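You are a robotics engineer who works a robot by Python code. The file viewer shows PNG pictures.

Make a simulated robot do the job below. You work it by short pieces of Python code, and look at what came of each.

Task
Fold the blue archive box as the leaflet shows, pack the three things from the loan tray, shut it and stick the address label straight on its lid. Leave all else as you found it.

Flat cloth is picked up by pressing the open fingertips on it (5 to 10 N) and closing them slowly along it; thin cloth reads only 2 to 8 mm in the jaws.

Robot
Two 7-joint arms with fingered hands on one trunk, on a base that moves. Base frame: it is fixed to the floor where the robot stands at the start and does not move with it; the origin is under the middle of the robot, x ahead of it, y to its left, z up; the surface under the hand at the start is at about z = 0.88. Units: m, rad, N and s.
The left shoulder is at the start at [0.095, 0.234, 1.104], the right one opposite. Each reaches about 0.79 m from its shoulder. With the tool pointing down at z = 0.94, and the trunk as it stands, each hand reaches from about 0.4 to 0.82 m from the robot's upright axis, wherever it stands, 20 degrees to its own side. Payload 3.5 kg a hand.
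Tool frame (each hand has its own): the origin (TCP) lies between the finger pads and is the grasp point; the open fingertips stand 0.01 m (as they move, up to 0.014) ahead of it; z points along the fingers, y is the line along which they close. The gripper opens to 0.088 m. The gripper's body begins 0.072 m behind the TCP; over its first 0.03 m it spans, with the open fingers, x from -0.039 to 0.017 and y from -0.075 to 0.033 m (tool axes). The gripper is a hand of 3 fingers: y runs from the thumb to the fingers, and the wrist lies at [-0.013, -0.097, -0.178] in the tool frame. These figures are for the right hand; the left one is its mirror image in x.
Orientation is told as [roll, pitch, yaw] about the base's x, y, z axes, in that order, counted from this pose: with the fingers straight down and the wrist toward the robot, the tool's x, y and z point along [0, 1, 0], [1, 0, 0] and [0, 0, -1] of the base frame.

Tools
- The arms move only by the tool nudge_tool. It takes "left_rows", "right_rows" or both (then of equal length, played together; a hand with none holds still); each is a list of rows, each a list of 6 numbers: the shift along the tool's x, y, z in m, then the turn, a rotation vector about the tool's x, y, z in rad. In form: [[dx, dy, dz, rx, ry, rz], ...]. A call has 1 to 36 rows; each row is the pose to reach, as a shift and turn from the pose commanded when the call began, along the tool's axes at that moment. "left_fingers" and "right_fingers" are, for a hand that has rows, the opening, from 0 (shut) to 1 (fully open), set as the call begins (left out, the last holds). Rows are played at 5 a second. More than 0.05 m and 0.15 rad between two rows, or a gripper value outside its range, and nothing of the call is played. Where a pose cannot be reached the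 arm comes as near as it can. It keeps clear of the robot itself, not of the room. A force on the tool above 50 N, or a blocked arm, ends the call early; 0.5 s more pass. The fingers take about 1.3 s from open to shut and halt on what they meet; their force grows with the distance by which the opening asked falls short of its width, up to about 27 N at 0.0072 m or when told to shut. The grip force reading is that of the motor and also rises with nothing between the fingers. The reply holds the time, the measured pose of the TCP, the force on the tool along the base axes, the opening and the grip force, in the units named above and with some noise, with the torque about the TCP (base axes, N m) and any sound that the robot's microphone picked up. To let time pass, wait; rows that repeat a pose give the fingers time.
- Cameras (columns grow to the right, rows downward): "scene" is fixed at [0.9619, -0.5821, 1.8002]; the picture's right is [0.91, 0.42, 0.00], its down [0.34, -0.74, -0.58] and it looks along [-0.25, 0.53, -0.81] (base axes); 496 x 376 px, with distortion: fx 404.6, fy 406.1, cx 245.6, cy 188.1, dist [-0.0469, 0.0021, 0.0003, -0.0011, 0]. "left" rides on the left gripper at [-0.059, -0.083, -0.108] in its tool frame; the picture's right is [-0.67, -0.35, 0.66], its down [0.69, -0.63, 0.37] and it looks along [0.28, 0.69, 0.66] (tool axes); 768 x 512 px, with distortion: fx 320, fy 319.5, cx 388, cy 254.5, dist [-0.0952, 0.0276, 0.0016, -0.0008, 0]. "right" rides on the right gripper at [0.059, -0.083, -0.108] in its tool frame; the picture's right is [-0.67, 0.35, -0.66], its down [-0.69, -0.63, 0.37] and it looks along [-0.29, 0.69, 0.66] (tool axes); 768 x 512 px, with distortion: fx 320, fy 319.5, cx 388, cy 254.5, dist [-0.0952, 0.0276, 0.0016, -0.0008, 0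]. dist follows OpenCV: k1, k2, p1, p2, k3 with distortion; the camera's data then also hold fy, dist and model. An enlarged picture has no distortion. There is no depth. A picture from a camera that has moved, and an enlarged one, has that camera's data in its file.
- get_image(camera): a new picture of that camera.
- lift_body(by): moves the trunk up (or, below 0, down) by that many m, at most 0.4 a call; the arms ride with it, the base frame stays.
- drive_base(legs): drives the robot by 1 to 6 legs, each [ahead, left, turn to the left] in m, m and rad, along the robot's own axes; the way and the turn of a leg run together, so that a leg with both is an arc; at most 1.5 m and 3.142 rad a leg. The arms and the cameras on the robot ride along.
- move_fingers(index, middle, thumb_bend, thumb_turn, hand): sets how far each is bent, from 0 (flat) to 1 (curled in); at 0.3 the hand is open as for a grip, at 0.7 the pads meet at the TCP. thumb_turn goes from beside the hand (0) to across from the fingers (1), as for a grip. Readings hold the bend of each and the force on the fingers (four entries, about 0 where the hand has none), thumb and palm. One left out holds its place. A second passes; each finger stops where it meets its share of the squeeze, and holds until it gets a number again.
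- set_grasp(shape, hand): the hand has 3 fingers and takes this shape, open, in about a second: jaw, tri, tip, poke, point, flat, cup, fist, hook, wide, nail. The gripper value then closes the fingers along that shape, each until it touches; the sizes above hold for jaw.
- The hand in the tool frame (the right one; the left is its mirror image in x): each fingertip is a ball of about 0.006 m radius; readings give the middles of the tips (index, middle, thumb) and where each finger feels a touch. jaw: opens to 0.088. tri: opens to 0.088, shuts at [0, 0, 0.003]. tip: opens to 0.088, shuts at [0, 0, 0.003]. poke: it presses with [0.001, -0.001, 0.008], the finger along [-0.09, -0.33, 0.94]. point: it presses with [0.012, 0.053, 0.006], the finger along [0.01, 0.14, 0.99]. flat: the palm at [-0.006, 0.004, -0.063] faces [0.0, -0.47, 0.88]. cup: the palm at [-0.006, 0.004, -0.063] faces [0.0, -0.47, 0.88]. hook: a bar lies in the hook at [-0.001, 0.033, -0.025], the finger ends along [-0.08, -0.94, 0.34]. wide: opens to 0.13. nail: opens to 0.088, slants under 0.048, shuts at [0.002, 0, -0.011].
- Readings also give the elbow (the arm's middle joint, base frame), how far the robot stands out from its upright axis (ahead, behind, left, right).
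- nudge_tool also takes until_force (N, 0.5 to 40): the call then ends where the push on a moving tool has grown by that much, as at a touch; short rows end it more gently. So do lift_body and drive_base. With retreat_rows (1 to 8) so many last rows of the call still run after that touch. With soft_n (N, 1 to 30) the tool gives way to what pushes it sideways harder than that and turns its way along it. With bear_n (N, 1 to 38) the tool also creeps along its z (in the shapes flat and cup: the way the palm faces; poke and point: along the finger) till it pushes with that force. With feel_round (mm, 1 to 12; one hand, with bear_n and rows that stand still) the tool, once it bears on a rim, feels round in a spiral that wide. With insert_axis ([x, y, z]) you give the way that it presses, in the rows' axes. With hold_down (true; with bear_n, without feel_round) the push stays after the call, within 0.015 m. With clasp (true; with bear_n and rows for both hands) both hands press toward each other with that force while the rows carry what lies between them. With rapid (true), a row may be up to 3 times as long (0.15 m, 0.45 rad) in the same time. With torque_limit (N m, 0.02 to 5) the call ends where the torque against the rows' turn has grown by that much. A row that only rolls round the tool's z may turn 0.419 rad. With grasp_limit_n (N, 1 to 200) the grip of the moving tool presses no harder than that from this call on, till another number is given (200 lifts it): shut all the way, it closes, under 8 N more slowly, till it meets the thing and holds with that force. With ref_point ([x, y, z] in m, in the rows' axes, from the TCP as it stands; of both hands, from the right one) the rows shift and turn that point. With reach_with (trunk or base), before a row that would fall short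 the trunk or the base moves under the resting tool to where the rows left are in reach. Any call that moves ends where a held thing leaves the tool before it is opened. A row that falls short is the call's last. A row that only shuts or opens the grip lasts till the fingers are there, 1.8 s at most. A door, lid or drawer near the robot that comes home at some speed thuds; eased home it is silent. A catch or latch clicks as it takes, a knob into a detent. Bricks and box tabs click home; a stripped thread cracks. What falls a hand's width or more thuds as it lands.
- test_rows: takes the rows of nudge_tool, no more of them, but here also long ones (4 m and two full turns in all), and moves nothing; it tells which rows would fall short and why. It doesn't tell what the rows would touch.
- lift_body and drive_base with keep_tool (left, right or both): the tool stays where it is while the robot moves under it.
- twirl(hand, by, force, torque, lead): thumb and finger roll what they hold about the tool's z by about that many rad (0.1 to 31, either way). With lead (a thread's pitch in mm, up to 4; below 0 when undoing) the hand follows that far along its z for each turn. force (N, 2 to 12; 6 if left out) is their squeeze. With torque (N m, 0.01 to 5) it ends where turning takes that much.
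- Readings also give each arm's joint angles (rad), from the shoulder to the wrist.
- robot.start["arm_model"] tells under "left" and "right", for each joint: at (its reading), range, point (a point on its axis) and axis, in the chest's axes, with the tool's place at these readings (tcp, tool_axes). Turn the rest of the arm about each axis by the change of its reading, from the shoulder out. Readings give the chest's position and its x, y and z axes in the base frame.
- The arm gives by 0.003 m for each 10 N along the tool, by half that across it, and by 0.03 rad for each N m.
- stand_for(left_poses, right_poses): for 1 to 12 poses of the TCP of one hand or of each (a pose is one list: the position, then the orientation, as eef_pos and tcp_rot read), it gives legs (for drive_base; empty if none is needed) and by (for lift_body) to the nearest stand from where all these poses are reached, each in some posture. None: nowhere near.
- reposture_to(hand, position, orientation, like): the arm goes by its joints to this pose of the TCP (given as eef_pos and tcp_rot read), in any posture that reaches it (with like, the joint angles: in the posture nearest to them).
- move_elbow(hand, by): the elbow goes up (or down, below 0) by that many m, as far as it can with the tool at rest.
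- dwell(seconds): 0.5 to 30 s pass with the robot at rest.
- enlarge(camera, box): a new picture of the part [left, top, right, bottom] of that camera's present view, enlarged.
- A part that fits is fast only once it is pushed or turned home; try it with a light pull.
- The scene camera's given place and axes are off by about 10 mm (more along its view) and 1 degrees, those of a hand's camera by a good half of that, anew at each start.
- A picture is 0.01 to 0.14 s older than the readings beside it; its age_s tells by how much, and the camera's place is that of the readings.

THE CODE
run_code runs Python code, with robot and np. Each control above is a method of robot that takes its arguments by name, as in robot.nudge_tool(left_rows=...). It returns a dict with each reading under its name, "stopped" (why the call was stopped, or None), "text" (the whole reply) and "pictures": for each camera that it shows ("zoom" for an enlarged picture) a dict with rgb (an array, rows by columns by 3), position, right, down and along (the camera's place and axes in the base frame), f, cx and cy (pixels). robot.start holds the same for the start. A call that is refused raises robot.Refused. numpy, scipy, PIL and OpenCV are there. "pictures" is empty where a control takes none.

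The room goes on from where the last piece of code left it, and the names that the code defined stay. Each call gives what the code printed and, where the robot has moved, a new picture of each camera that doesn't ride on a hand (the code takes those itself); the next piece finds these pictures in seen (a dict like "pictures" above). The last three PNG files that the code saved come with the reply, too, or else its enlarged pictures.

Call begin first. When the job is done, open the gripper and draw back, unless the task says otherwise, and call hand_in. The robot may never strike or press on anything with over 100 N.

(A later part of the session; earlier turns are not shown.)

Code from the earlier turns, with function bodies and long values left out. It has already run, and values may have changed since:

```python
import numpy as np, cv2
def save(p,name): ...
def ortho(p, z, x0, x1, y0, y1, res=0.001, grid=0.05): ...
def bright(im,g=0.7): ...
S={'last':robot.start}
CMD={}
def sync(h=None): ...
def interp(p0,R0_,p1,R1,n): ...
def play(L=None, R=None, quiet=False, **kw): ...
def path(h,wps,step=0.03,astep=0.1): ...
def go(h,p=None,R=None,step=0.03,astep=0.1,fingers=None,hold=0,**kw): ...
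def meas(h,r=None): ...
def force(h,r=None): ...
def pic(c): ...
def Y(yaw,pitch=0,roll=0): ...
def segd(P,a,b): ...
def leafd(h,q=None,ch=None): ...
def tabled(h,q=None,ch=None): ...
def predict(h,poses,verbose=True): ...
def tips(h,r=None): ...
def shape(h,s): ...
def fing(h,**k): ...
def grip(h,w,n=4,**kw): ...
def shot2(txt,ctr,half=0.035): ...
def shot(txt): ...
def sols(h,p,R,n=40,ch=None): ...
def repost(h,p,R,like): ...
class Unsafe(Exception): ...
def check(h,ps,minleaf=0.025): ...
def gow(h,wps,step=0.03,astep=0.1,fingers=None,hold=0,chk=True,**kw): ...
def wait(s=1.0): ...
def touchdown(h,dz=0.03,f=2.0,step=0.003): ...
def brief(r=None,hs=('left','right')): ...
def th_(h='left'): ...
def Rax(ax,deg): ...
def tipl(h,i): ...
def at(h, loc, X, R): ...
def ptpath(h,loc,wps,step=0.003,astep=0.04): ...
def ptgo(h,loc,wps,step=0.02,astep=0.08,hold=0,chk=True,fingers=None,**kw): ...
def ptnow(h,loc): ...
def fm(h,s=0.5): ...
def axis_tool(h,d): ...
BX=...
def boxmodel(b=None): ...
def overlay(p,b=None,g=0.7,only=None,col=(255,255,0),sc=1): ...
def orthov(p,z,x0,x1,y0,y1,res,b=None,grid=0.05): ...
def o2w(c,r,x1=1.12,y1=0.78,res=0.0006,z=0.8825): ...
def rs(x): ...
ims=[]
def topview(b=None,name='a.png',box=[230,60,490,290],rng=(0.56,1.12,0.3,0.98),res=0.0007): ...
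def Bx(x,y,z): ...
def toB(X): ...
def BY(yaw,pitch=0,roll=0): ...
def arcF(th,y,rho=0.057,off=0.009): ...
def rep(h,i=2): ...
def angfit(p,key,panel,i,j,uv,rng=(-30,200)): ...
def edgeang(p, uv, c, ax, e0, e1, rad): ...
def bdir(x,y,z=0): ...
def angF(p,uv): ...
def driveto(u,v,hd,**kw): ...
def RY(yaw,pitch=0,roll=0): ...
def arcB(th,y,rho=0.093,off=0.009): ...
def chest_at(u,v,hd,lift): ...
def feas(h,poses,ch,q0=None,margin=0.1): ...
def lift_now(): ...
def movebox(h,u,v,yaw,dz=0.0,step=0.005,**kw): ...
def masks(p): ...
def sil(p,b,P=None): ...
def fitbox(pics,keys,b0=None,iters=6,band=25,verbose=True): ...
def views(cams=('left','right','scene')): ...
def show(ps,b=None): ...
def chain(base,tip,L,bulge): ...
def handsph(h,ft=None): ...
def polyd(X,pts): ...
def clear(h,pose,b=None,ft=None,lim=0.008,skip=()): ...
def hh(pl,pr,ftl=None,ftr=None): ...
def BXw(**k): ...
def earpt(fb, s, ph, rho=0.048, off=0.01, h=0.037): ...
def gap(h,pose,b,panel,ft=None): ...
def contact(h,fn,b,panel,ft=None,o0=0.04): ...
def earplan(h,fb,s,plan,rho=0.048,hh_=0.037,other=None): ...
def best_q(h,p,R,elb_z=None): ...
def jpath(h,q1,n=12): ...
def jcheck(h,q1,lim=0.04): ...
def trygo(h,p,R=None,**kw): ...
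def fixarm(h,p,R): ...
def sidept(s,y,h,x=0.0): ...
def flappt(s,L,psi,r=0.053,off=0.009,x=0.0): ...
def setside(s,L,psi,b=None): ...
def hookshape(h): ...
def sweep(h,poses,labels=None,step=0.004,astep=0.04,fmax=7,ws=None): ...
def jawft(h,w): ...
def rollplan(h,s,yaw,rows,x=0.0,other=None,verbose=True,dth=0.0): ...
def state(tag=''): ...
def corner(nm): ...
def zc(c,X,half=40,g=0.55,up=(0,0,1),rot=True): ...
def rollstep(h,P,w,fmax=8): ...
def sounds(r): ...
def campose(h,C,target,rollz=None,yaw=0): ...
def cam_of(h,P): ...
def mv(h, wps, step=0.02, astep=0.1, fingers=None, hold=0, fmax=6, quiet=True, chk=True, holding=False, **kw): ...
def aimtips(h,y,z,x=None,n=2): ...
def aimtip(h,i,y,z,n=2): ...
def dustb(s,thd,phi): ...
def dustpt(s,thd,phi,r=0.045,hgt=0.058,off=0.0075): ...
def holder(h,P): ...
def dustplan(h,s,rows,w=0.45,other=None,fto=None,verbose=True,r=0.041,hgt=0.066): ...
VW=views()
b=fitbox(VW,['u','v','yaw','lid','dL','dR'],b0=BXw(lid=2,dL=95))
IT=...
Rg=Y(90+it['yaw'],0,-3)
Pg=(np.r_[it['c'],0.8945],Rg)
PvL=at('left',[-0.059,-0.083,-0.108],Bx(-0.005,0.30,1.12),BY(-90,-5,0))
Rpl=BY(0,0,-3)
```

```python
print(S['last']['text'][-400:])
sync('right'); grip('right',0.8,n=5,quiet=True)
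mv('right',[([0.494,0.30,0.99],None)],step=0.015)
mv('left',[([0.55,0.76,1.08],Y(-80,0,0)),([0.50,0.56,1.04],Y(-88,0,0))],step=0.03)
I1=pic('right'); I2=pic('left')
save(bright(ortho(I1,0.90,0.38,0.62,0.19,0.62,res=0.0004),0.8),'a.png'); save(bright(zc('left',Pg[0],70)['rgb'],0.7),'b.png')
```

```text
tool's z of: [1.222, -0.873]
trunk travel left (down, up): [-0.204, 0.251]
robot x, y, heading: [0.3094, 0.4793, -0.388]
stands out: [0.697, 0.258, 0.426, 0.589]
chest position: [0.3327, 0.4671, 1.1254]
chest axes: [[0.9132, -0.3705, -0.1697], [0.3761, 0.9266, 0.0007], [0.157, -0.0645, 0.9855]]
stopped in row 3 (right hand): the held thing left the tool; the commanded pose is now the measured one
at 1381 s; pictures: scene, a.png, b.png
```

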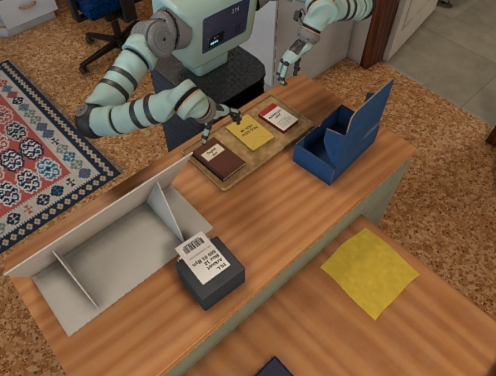

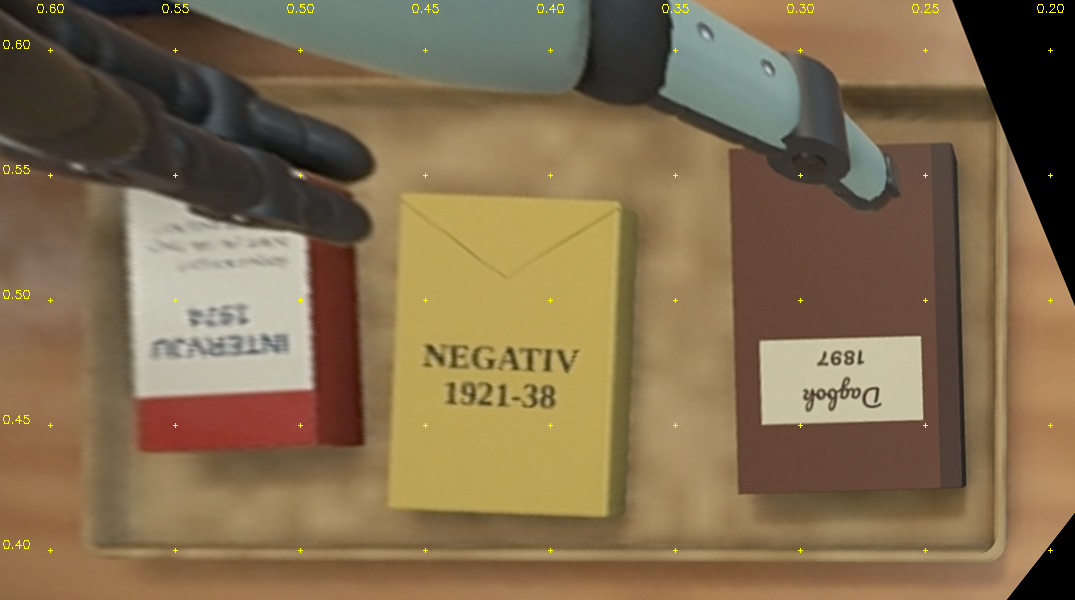

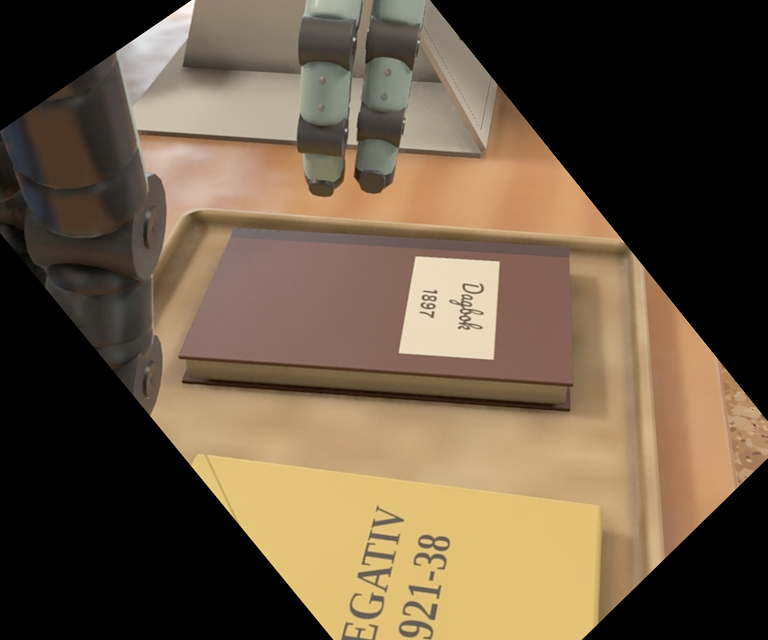

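```python
mv('left',[([0.56,0.70,0.99],Y(-90,-25,0))],step=0.03)
mv('right',[([0.50,0.40,1.0],Y(0,0,0))],step=0.02)
ims=[]
def prof(tag):
    z=zc('left',CMD['right'][0]+[0,0,0.03],62); im=bright(z['rgb'],0.7)[90:560,130:640].copy()
    cv2.putText(im,tag,(5,20),0,0.7,(255,255,0),2); ims.append(im); print(tag,S['last']['right_width'],S['last']['right_fingertips'],S['last']['right_bend'])
grip('right',0.68,n=6,quiet=True); prof('wide')
for sh in ('jaw','nail','tri'):
    shape('right',sh); grip('right',1.0,n=6,quiet=True); prof(sh)
save(np.vstack([np.hstack(ims[:2]),np.hstack(ims[2:4])]),'a.png')
```

```text
Traceback (most recent call last):
  File "code189", line 2, in <module>
    mv('right',[([0.50,0.40,1.0],Y(0,0,0))],step=0.02)
    ~~^^^^^^^^^^^^^^^^^^^^^^^^^^^^^^^^^^^^^^^^^^^^^^^^
  File "code159", line 8, in mv
    r=go(h,p,R,step=step,astep=astep,fingers=fingers,hold=hold,quiet=True,chk=chk,**kw)
Unsafe: right hand would fall short: row 12, 13, 14, 15, 16 (row 12: joint 4 at its end (1 is at the shoulder); short by 0.006 m and 0.087 rad; another posture of the arm reaches the last pose; with reach_with the robot looks for a place from which the rows are in reach)
right fingertips at the last pose, as now bent (base frame): [[0.667, 0.168, 1.002], [0.663, 0.154, 1.0], [0.558, 0.206, 1.002]]
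at 1382 s; pictures: scene
```

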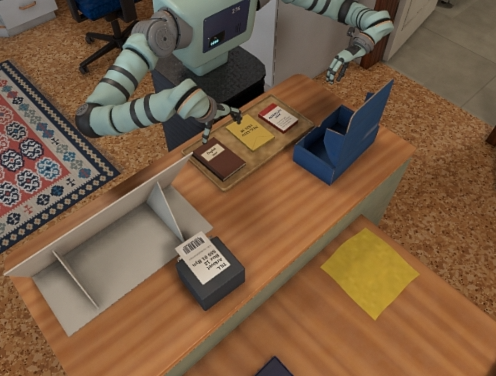

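```python
mv('right',[([0.58,0.36,1.0],Y(10,0,0))],step=0.02)
ims=[]
def prof(tag):
    z=zc('left',CMD['right'][0]+[0,0,0.03],62); im=bright(z['rgb'],0.7)[90:560,130:640].copy()
    cv2.putText(im,tag,(5,20),0,0.7,(255,255,0),2); ims.append(im); print(tag,S['last']['right_width'],S['last']['right_fingertips'],S['last']['right_bend'])
grip('right',0.68,n=6,quiet=True); prof('wide')
for sh in ('jaw','nail','tri'):
    shape('right',sh); grip('right',1.0,n=6,quiet=True); prof(sh)
save(np.vstack([np.hstack(ims[:2]),np.hstack(ims[2:4])]),'a.png')
```

```text
wide 0.0824 [[0.0052, 0.0501, 0.0019], [-0.0088, 0.0504, 0.0024], [-0.0002, -0.0505, 0.0009]] [0.3, 0.3, 0.35, 0.97]
jaw 0.0807 [[0.0052, 0.0501, 0.0019], [-0.0088, 0.0504, 0.0024], [-0.0002, -0.0505, 0.0009]] [0.3, 0.3, 0.35, 0.97]
nail 0.0824 [[0.0006, 0.0494, 0.0016], [-0.0067, -0.0031, -0.0388], [-0.0002, -0.0505, 0.0009]] [0.3, 0.93, 0.35, 0.97]
tri 0.0813 [[0.0071, 0.0464, 0.0024], [-0.0072, 0.0499, 0.0024], [-0.0002, -0.0505, 0.0009]] [0.32, 0.3, 0.35, 0.97]
at 1395 s; pictures: scene, a.png
```

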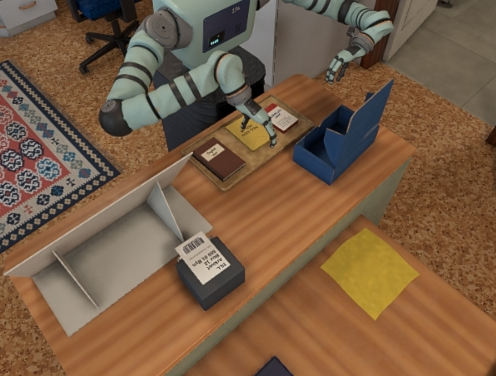

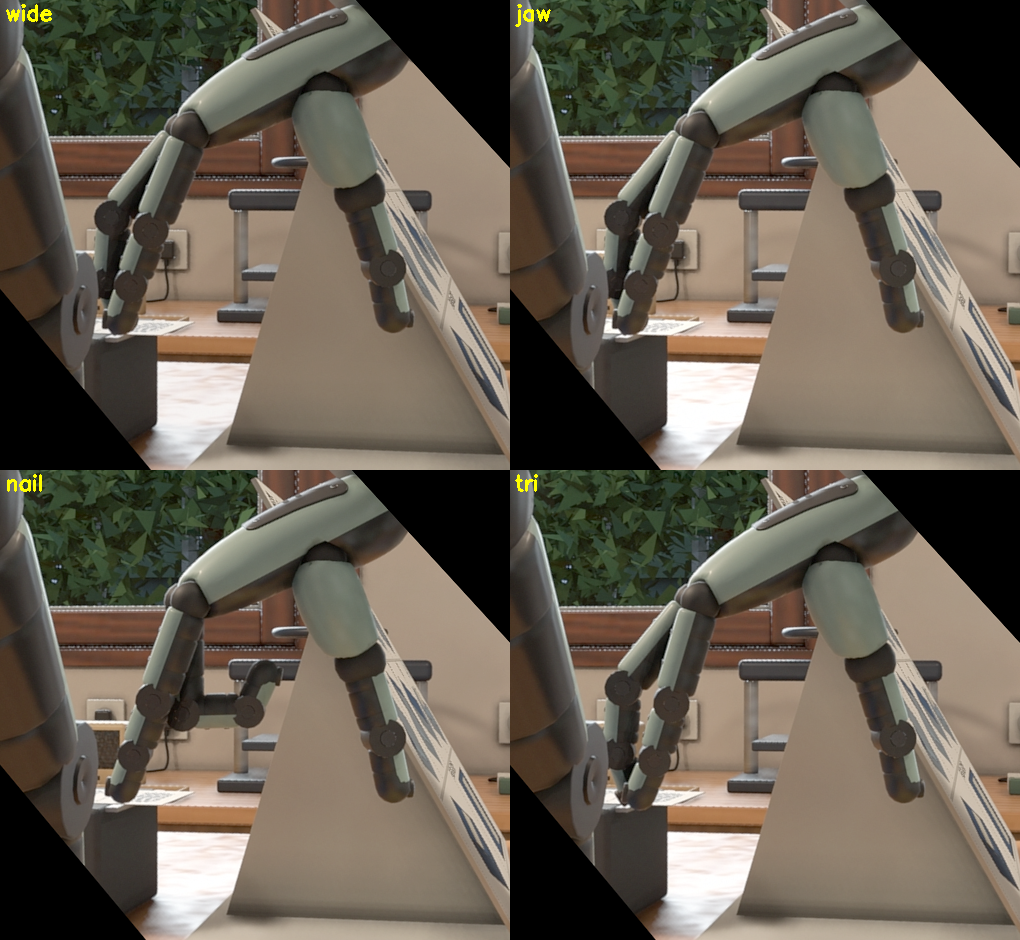

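```python
shape('right','wide'); grip('right',0.79,n=5,quiet=True)
IT['book'].update(c=(0.4932,0.2848),yaw=1.6); it=IT['book']
mv('left',[([0.50,0.58,1.03],Y(-88,0,0))],step=0.03)
Rg=Y(90+it['yaw']+3,0,0); Pg=(np.r_[it['c'],0.8935]+[-0.0035,0.001,0],Rg)
mv('right',[(Pg[0]+[0,0.02,0.09],Rg)],step=0.02); sync('right')
mv('right',[(Pg[0]+[0,0,0.022],Rg)],step=0.01,hold=2); print(leafd('right'))
r=go('right',Pg[0],Rg,step=0.003,until_force=4); print(np.round(tips('right'),4),S['last']['right_bend'])
r=fing('right',index=0.27,middle=0.6,thumb_bend=0.6); brief(r,('right',)); print(np.round(tips('right'),4),S['last']['right_bend'])
```

```text
(0.049, 'fore2')
  r p [0.4888 0.2851 0.8952] rpy [ 0.2  0.2 94.7] F [ 1.1  0.3 -0.3] w 0.1021 ff [0.0, 0.0, 0.1, 0.0] 
  STOPPED: stopped in row 8 (right hand): the force on the tool changed by as much as was asked; the commanded pose now l
[[0.4787 0.3403 0.8975]
 [0.4932 0.3424 0.8944]
 [0.4939 0.2263 0.8979]] [0.26, 0.25, 0.04, 0.98]
  r p [0.4881 0.2873 0.8959] rpy [ 0.1  0.5 94.7] F [0.3 0.2 2.6] w 0.0889 ff [0.1, 5.0, 5.6, 0.0]  touch [None, [0.4942, 0.3284, 0.8922], [0.4941, 0.2379, 0.8975]]
[[0.478  0.3358 0.8937]
 [0.4947 0.3316 0.8939]
 [0.4948 0.2332 0.8969]] [0.32, 0.35, 0.26, 0.98]
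at 1412 s; pictures: scene
```

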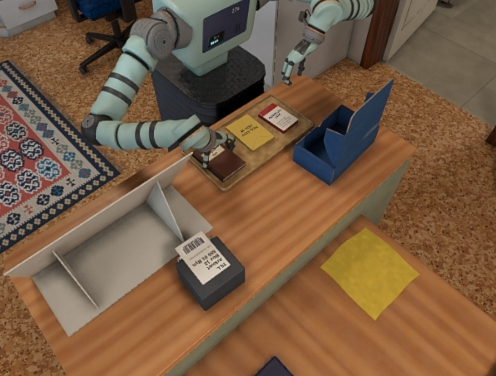

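```python
r=fing('right',index=0.25,middle=0.30,thumb_bend=0.2); print(np.round(tips('right'),4),S['last']['right_bend'])
sync('right'); Rg=Y(94.6,-2,0)
t=tips('right'); print(leafd('right'))
r=go('right',[0.4885,0.2858,0.8935],Rg,step=0.001,astep=0.02,until_force=4); print(np.round(tips('right'),4))
r=fing('right',middle=0.65,thumb_bend=0.65); r=wait(0.5); brief(r,('right',)); print(np.round(tips('right'),4),S['last']['right_bend'])
save(bright(zc('left',Pg[0],60)['rgb'],0.7),'a.png'); save(bright(zc('right',tips('right')[2],60)['rgb'],0.7),'b.png')
```

```text
[[0.4787 0.3384 0.895 ]
 [0.4956 0.3358 0.893 ]
 [0.497  0.2292 0.8984]] [0.26, 0.3, 0.22, 0.99]
(0.042, 'fore2')
  r p [0.489  0.2859 0.8965] rpy [ 0.2 -0.9 94.4] F [-0.1  0.2  0.7] w 0.09 ff [0.1, 0.5, 1.3, 0.0]  touch [None, [0.4942, 0.3327, 0.8939], [0.4936, 0.2406, 0.8982]]
  STOPPED: stopped in row 3 (right hand): the force on the tool changed by as much as was asked; the commanded pose now l
[[0.4788 0.3394 0.8979]
 [0.4948 0.3372 0.8943]
 [0.494  0.2358 0.8949]]
  r p [0.4893 0.2854 0.8962] rpy [-0.1 -1.1 94.5] F [-0.5 -1.2  0.6] w 0.0913 ff [0.0, 7.1, 7.3, 0.0]  touch [None, [0.4941, 0.3329, 0.8951], [0.4928, 0.2426, 0.8973]]
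[[0.4779 0.3433 0.8993]
 [0.495  0.3367 0.8943]
 [0.4927 0.237  0.8947]] [0.22, 0.29, 0.37, 0.97]
at 1416 s; pictures: scene, a.png, b.png
```

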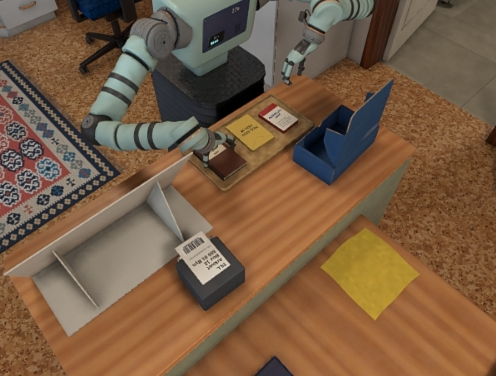

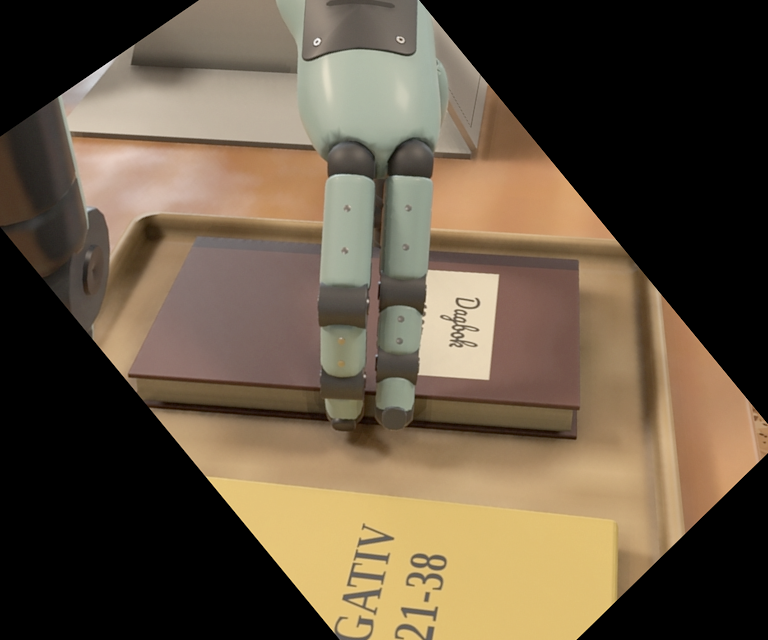

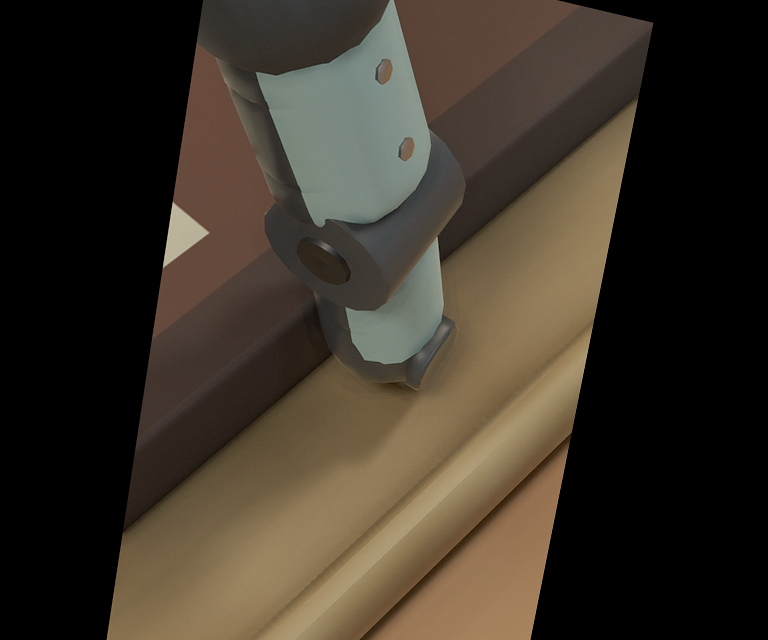

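```python
sync('right')
def gripwatch(n=5,dt=2.0,h='right',cam='left',X=None):
    ims=[]
    for i in range(n):
        r=wait(dt); p=meas(h)[0]
        print(i,'Fz',r[h+'_mean force'][2],'ff',[r[h+'_finger forces'][k] for k in (0,1,4)],'touch',r[h+'_touch'],'w',r[h+'_width'],r['stopped'])
        if i in (0,n-1): ims.append(bright(zc(cam,p if X is None else X,60)['rgb'],0.7)[200:520])
    save(np.vstack(ims),'a.png')
r=go('right',CMD['right'][0]+[0,0,0.007],None,step=0.002,hold=1)
gripwatch()
```

```text
r p [0.4889 0.2863 0.9036] rpy [-0.1 -1.2 94.5] F [-0.3 -0.1 -1.2] w 0.0913 ff [0.0, 7.6, 7.5, 0.0]  touch [None, [0.4945, 0.3339, 0.9024], [0.4926, 0.2434, 0.9039]]
0 Fz -1.21 ff [0.0, 7.5, 7.6] touch [None, [-0.0085, 0.0473, 0.0031], [-0.0006, -0.0425, -0.0007]] w 0.0913 None
1 Fz -1.19 ff [0.0, 7.6, 7.5] touch [None, [-0.0097, 0.0475, 0.0034], [0.0008, -0.0427, -0.0015]] w 0.0913 None
2 Fz -1.26 ff [0.0, 7.5, 7.6] touch [None, [-0.0086, 0.0472, 0.003], [0.0004, -0.0427, -0.0006]] w 0.0913 None
3 Fz -1.27 ff [0.0, 7.6, 7.5] touch [None, [-0.0089, 0.0466, 0.0033], [-0.0002, -0.0432, -0.0011]] w 0.0913 None
4 Fz -1.11 ff [0.0, 7.5, 7.5] touch [None, [-0.0101, 0.0464, 0.0028], [0.0002, -0.043, -0.0009]] w 0.0913 None
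at 1427 s; pictures: scene, a.png
```

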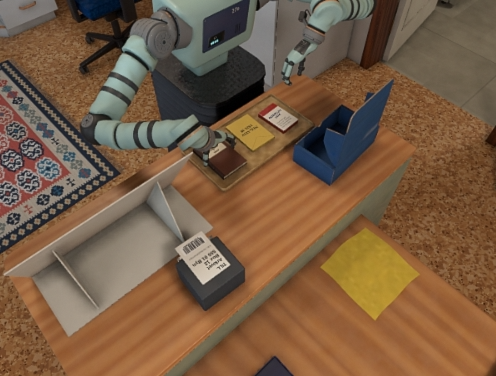

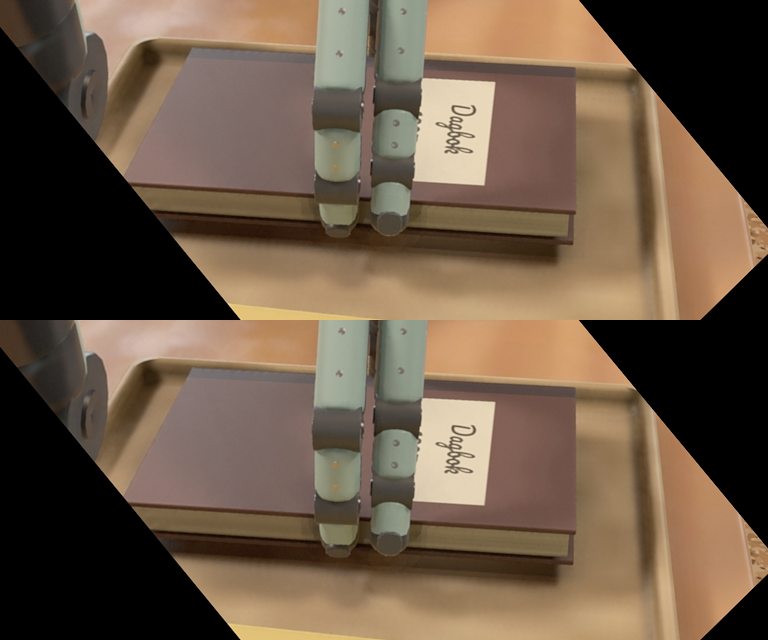

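```python
mv('left',[([0.55,0.76,1.08],Y(-80,0,0)),PvL],step=0.03)
r=wait(0.5); print(r['right_mean force'],r['right_touch'])
Rpl=BY(2.9,-1.1,0)
def smooth(h,wps,step=0.008,astep=0.04):
    ps=path(h,wps,step,astep); check(h,ps)
    # ease in and out
    P0=CMD[h]; ps=interp(*P0,*ps[0],3)[:2]+ps[:-1]+interp(*ps[-2],*ps[-1],3)+[ps[-1]]
    return ps
ps=smooth('right',[(CMD['right'][0]+[0.0,0.01,0.04],None),([0.51,0.34,0.975],Y(80,-1.1,0)),([0.57,0.44,0.98],Y(42,-1.1,0)),(Bx(-0.09,0.004,0.98),Rpl),(Bx(-0.004,0.004,0.978),Rpl)],step=0.010,astep=0.05)
print(len(ps))
r=play(R=ps); r=wait(0.5); print(r['right_mean force'],r['right_touch'])
VW=views(); b=fitbox(VW,['u','v','yaw','lid']); show(VW,b)
```

```text
[0.14, 0.12, -1.26] [None, [-0.0098, 0.0472, 0.0029], [0.0001, -0.0434, -0.0008]]
52
  r p [0.6998 0.5647 0.978 ] rpy [ 0.2 -1.   7. ] F [ 0.  -0.1 -2.1] w 0.0913 ff [0.0, 7.4, 7.4, 0.0]  touch [None, [0.7473, 0.5609, 0.9756], [0.6575, 0.56, 0.9786]]
[-0.17, -0.4, -0.95] [None, [-0.0091, 0.0466, 0.003], [0.0007, -0.0425, -0.0011]]
{'u': 0.705, 'v': 0.5595, 'yaw': 4.3, 'lid': 2}
at 1444 s; pictures: scene, a.png, b.png, c.png
```

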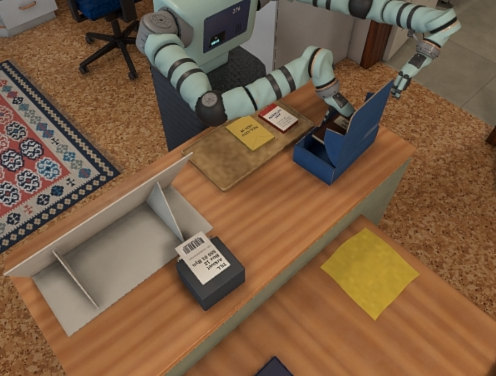

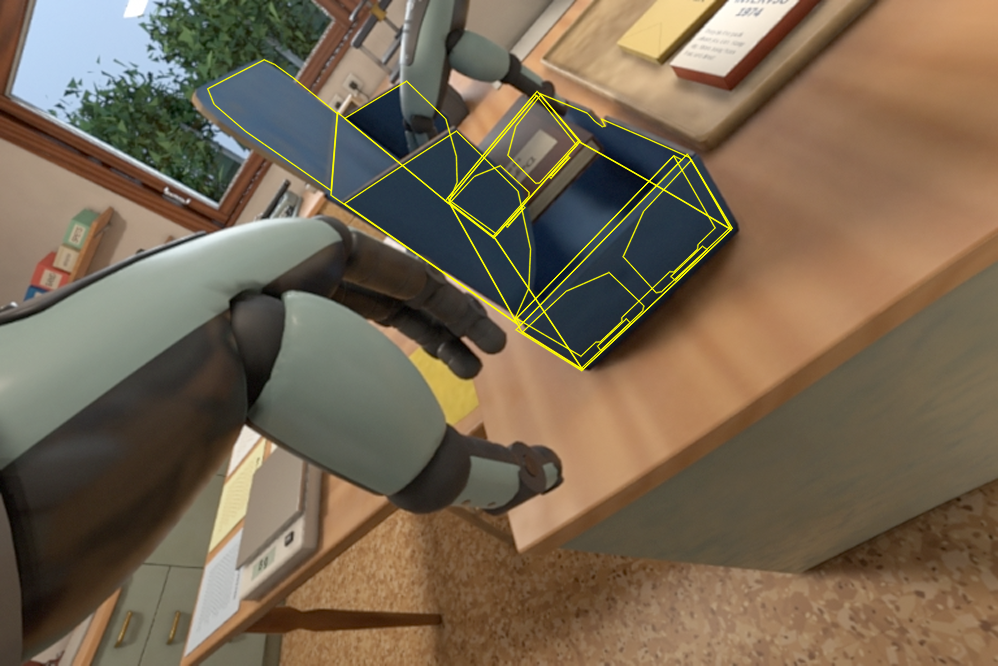

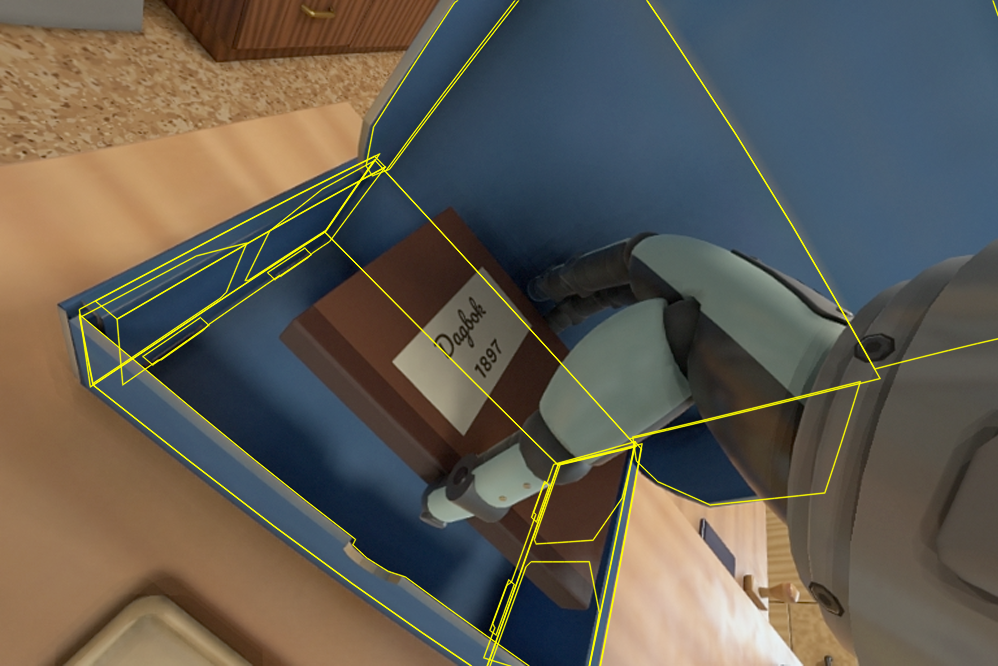

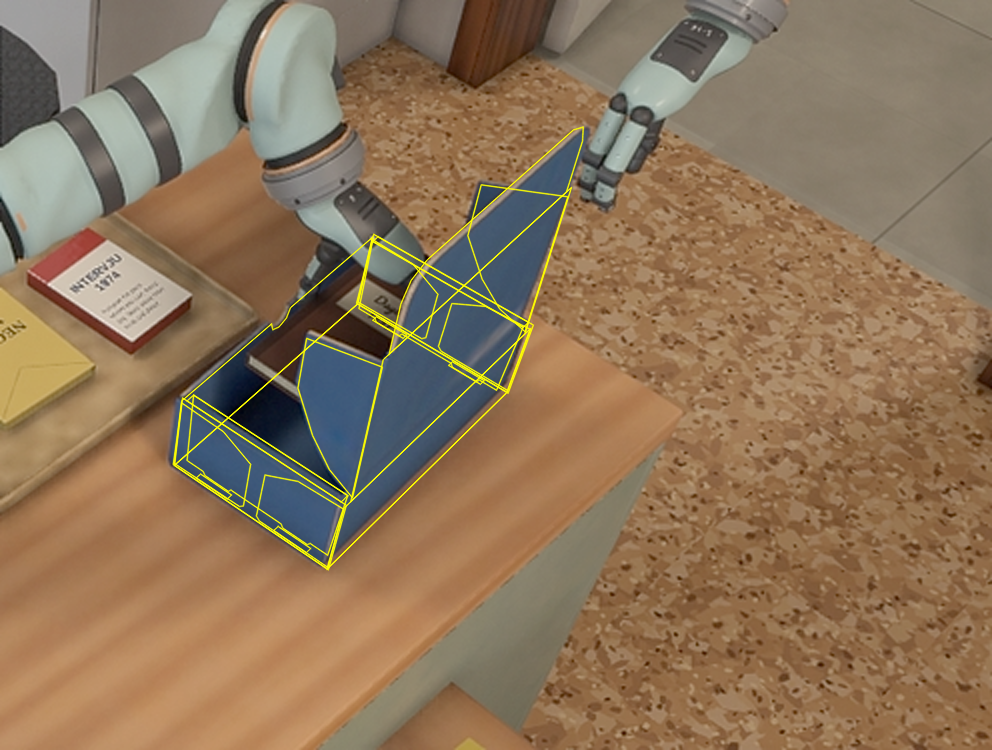

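```python
r=go('right',Bx(-0.006,0.003,0.905),Rpl,step=0.005,until_force=3.5)
if not r['stopped']:
    r=go('right',Bx(-0.006,0.003,0.890),Rpl,step=0.0015,until_force=3.0)
print(toB(meas('right')[0]),np.round([toB(t) for t in tips('right')],4))
save(bright(pic('right')['rgb'],0.6),'a.png')
```

```text
r p [0.6972 0.5651 0.9042] rpy [ 0.2 -1.   7. ] F [-0.3 -0.4 -1.4] w 0.0913 ff [0.0, 7.4, 7.4, 0.1]  touch [None, [0.7446, 0.5618, 0.9023], [0.6546, 0.5599, 0.9041]]
  r p [0.6975 0.5647 0.895 ] rpy [ 0.2 -1.1  7. ] F [-0.3  1.   0.9] w 0.0911 ff [0.0, 7.1, 7.2, 0.2]  touch [None, [0.7471, 0.5615, 0.8925], [0.6545, 0.5602, 0.895]]
  STOPPED: stopped in row 9 (right hand): the force on the tool changed by as much as was asked; the commanded pose now l
[-0.0062  0.0036  0.895 ] [[ 0.052   0.0137  0.8981]
 [ 0.045  -0.0033  0.893 ]
 [-0.0534  0.0015  0.8925]]
at 1450 s; pictures: scene, a.png
```

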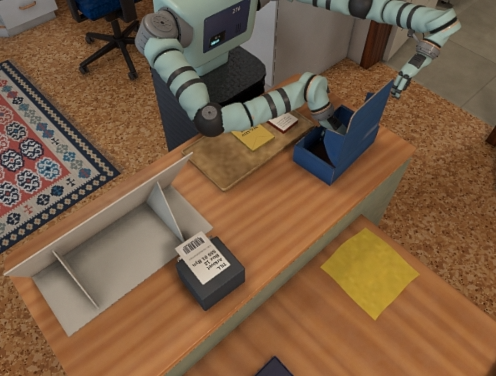

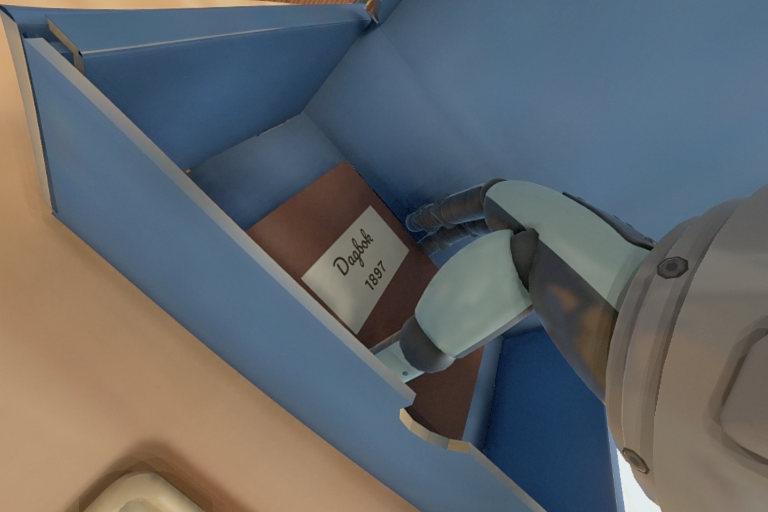

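```python
sync('right'); go('right',CMD['right'][0]+bdir(0.0025,0,-0.0005),None,step=0.001,chk=False,quiet=True)
r=grip('right',0.745,n=6); print(np.round([toB(t) for t in tips('right')],4))
mv('right',[(CMD['right'][0]+[0,0,0.02],None)],step=0.003,fmax=4,quiet=False)
mv('right',[(CMD['right'][0]+[0,0,0.07],None),(Bx(-0.07,-0.02,1.02),None)],step=0.012,fmax=4)
VW=views(); b=fitbox(VW,['u','v','yaw','lid']); show(VW,b)
```

```text
r p [0.7003 0.5651 0.8946] rpy [ 0.2 -1.   6.9] F [ 0.3 -0.5 -0.3] w 0.0962 ff [0.0, 0.0, 0.4, 0.0]  touch [None, None, [0.6519, 0.5592, 0.8965]]
[[ 5.030e-02  1.180e-02  8.955e-01]
 [ 5.170e-02 -2.200e-03  8.951e-01]
 [-5.780e-02  8.000e-04  8.945e-01]]
  r p [0.701  0.5648 0.9136] rpy [ 0.2 -1.   6.9] F [0.4 0.1 1. ] w 0.0959 ff [0.0, 0.0, 0.0, 0.0] 
{'u': 0.7066, 'v': 0.5586, 'yaw': 4.6, 'lid': 2}
at 1458 s; pictures: scene, a.png, b.png, c.png
```

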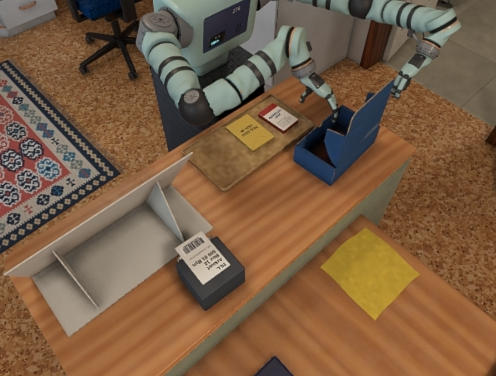

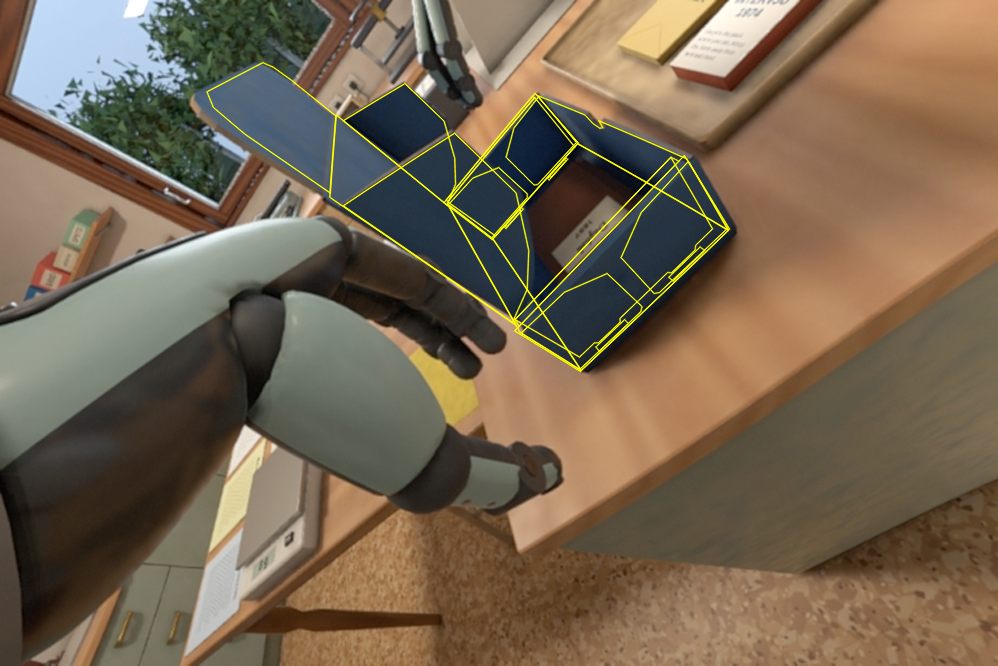

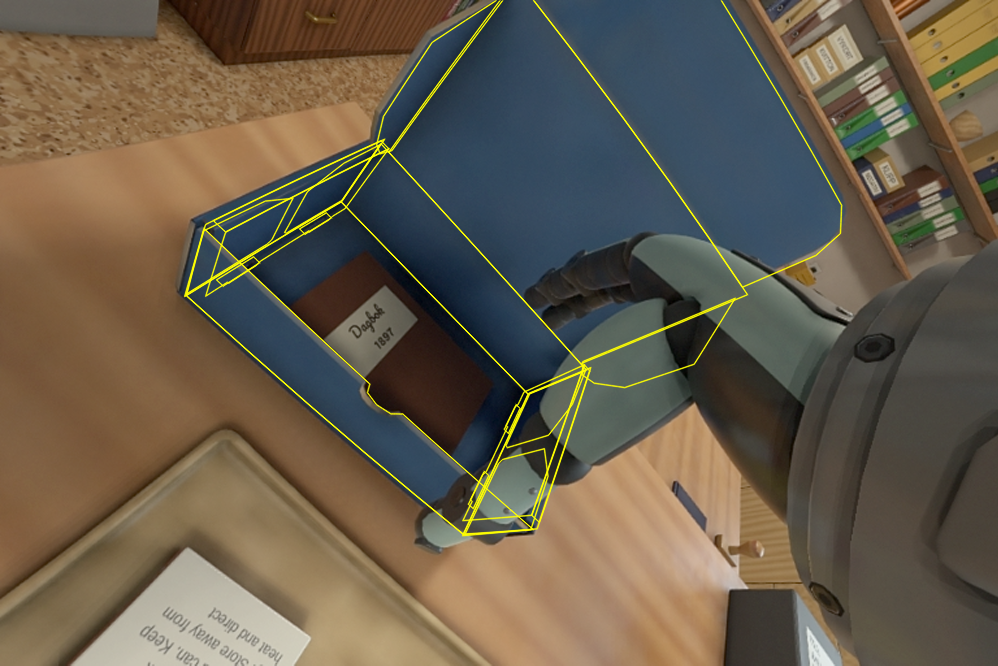

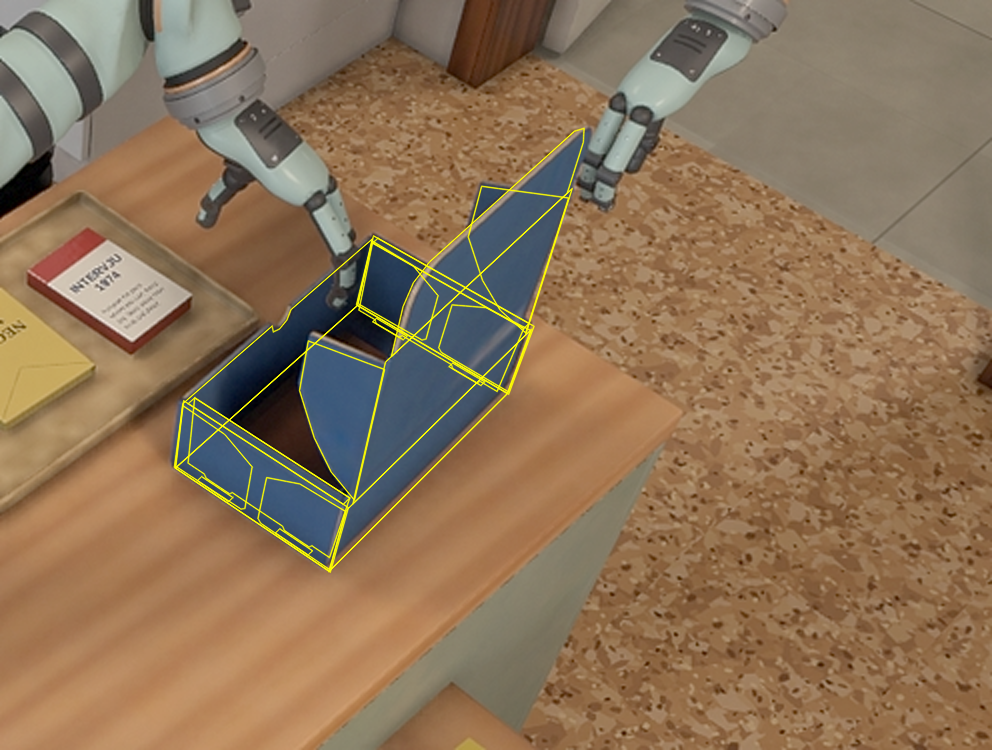

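```python
BX.update(u=0.7055,v=0.5605,yaw=4.3)
IT['env'].update(c=(0.479,0.420)); it=IT['env']
Rg=Y(90+it['yaw']+3,-1.1,0); Pg=(np.r_[it['c'],0.8958]+[-0.004,-0.001,0],Rg)
mv('right',[([0.56,0.46,1.0],Y(45,0,0)),(Pg[0]+[0,0,0.08],Rg)],step=0.02,fingers=0.78); sync('right')
mv('right',[(Pg[0]+[0,0,0.025],Rg)],step=0.01,hold=2); print(leafd('right'),tabled('right'),np.round(tips('right'),4))
mv('left',[([0.55,0.76,1.08],Y(-80,0,0)),([0.50,0.66,1.03],Y(-88,0,0))],step=0.03)
I1=pic('right'); I2=pic('left')
save(bright(ortho(I1,0.897,0.38,0.58,0.33,0.58,res=0.0004),0.8),'a.png'); save(bright(ortho(I2,0.897,0.38,0.58,0.33,0.58,res=0.0004),0.8),'b.png')
```

```text
(0.077, 'fore') (0.038, 'fore') [[0.4673 0.4758 0.9223]
 [0.4817 0.4777 0.9225]
 [0.4735 0.3633 0.9214]]
at 1468 s; pictures: scene, a.png, b.png
```

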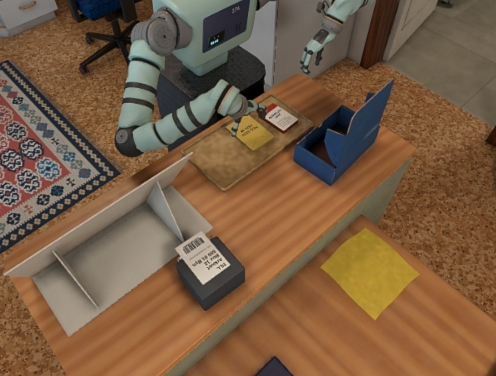

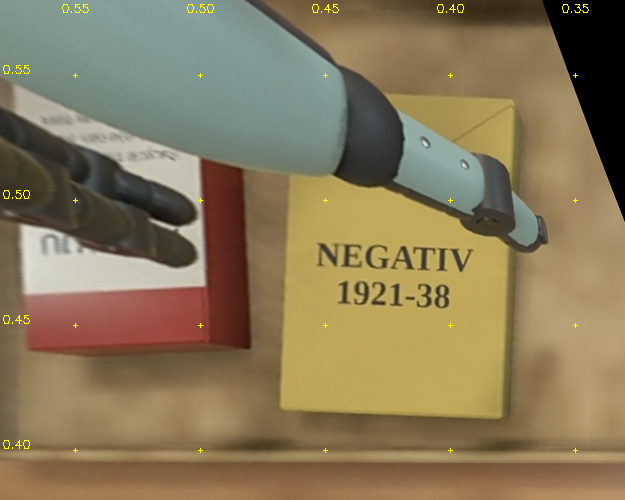

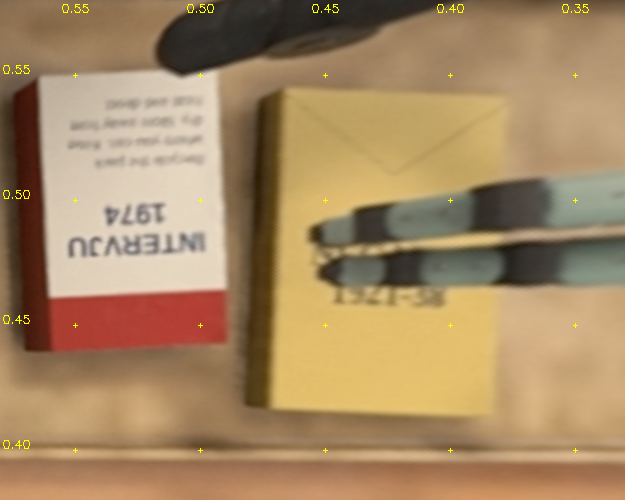

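```python
r=go('right',Pg[0]+[-0.0005,0.0012,0],Rg,step=0.002,until_force=4); print(np.round(tips('right'),4),S['last']['right_bend'])
r=fing('right',index=0.25,middle=0.65,thumb_bend=0.65); r=wait(0.5); brief(r,('right',)); print(np.round(tips('right'),4),S['last']['right_bend'])
sync('right'); r=go('right',CMD['right'][0]+[0,0,0.007],None,step=0.002,hold=1)
gripwatch(3,2.0)
```

```text
r p [0.4741 0.4216 0.8957] rpy [ 0.2 -1.1 90.7] F [0.5 0.9 0.3] w 0.0994 ff [0.1, 0.0, 0.1, 0.1] 
[[0.4683 0.4773 0.8976]
 [0.4827 0.4792 0.8979]
 [0.4745 0.3648 0.8965]] [0.26, 0.26, 0.08, 0.97]
  r p [0.4745 0.42   0.8975] rpy [ 0.1 -0.6 90.6] F [ 0.2 -1.1  3. ] w 0.0847 ff [1.9, 7.5, 10.5, 0.0]  touch [[0.4677, 0.4667, 0.896], [0.4834, 0.4658, 0.8963], [0.4742, 0.3757, 0.8961]]
[[0.4685 0.4705 0.8973]
 [0.4839 0.4694 0.8954]
 [0.4753 0.3722 0.8948]] [0.28, 0.31, 0.34, 0.97]
  r p [0.4734 0.4209 0.9039] rpy [ 0.3 -1.  90.7] F [-1.2 -0.  -1.2] w 0.0881 ff [0.1, 9.5, 9.2, 0.0]  touch [None, [0.4831, 0.468, 0.9035], [0.4737, 0.3789, 0.9008]]
0 Fz -0.88 ff [0.0, 9.5, 9.2] touch [None, [-0.0102, 0.0478, 0.0024], [0.0, -0.0413, 0.0016]] w 0.0881 None
1 Fz -0.85 ff [0.0, 9.5, 9.2] touch [None, [-0.0098, 0.0477, 0.0017], [0.0006, -0.0416, 0.0021]] w 0.0881 None
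2 Fz -0.79 ff [0.1, 9.4, 9.2] touch [None, [-0.0106, 0.0476, 0.0025], [0.0004, -0.0426, 0.0014]] w 0.0881 None
at 1480 s; pictures: scene, a.png
```

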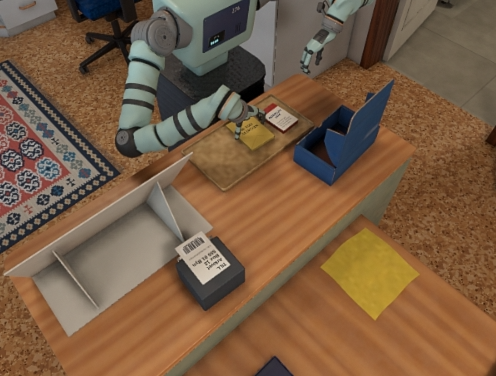

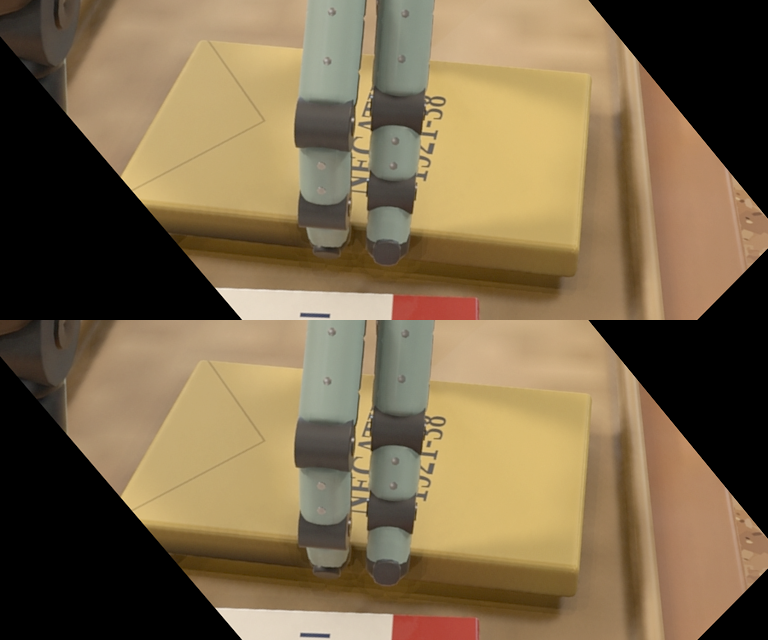

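```python
go('right',CMD['right'][0]+[0,0,-0.007],None,step=0.002,quiet=True,hold=1)
r=grip('right',0.745,n=5); print(np.round(tips('right'),4))
r=go('right',[0.4738,0.4208,0.8932],Rg,step=0.001,hold=2); print(np.round(tips('right'),4))
r=fing('right',index=0.25,middle=0.65,thumb_bend=0.65); r=wait(0.5); brief(r,('right',)); print(np.round(tips('right'),4),S['last']['right_bend'])
sync('right'); r=go('right',CMD['right'][0]+[0,0,0.008],None,step=0.002,hold=1)
gripwatch(3,1.5)
```

```text
r p [0.4738 0.4225 0.8955] rpy [ 0.1 -1.  90.7] F [ 0.  -0.1 -0.8] w 0.0986 ff [0.0, 0.0, 0.1, 0.0] 
[[0.4684 0.476  0.8974]
 [0.4827 0.4765 0.8952]
 [0.4744 0.3671 0.8958]]
  r p [0.4726 0.4215 0.8919] rpy [ 0.1 -1.7 90.6] F [ 0.8 -0.7  1. ] w 0.0986 ff [0.1, 0.0, 0.2, 0.0] 
[[0.4672 0.475  0.8945]
 [0.4815 0.4756 0.8922]
 [0.4731 0.3661 0.8915]]
  r p [0.4732 0.4208 0.8929] rpy [ 0.2 -1.9 90.7] F [-0.6 -0.4  3.8] w 0.0928 ff [0.1, 8.8, 7.4, 0.0]  touch [None, [0.4834, 0.4648, 0.8896], [0.4728, 0.3733, 0.8947]]
[[0.4661 0.4757 0.8959]
 [0.4841 0.4655 0.8912]
 [0.473  0.3681 0.8911]] [0.25, 0.34, 0.37, 0.96]
  r p [0.4734 0.4203 0.9003] rpy [ 0.2 -1.7 90.6] F [-0.5 -0.2 -0.8] w 0.0925 ff [0.1, 6.6, 6.5, 0.1]  touch [None, [0.4853, 0.4622, 0.8987], [0.4729, 0.3729, 0.9031]]
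0 Fz -0.66 ff [0.0, 6.6, 6.5] touch [None, [-0.0121, 0.0416, 0.0027], [0.001, -0.0461, -0.0042]] w 0.0925 None
1 Fz -0.75 ff [0.0, 6.5, 6.5] touch [None, [-0.0115, 0.042, 0.0023], [0.0011, -0.0474, -0.0042]] w 0.0925 None
2 Fz -0.76 ff [0.0, 6.6, 6.5] touch [None, [-0.0123, 0.0422, 0.0032], [0.0009, -0.0473, -0.0037]] w 0.0925 None
at 1492 s; pictures: scene, a.png
```

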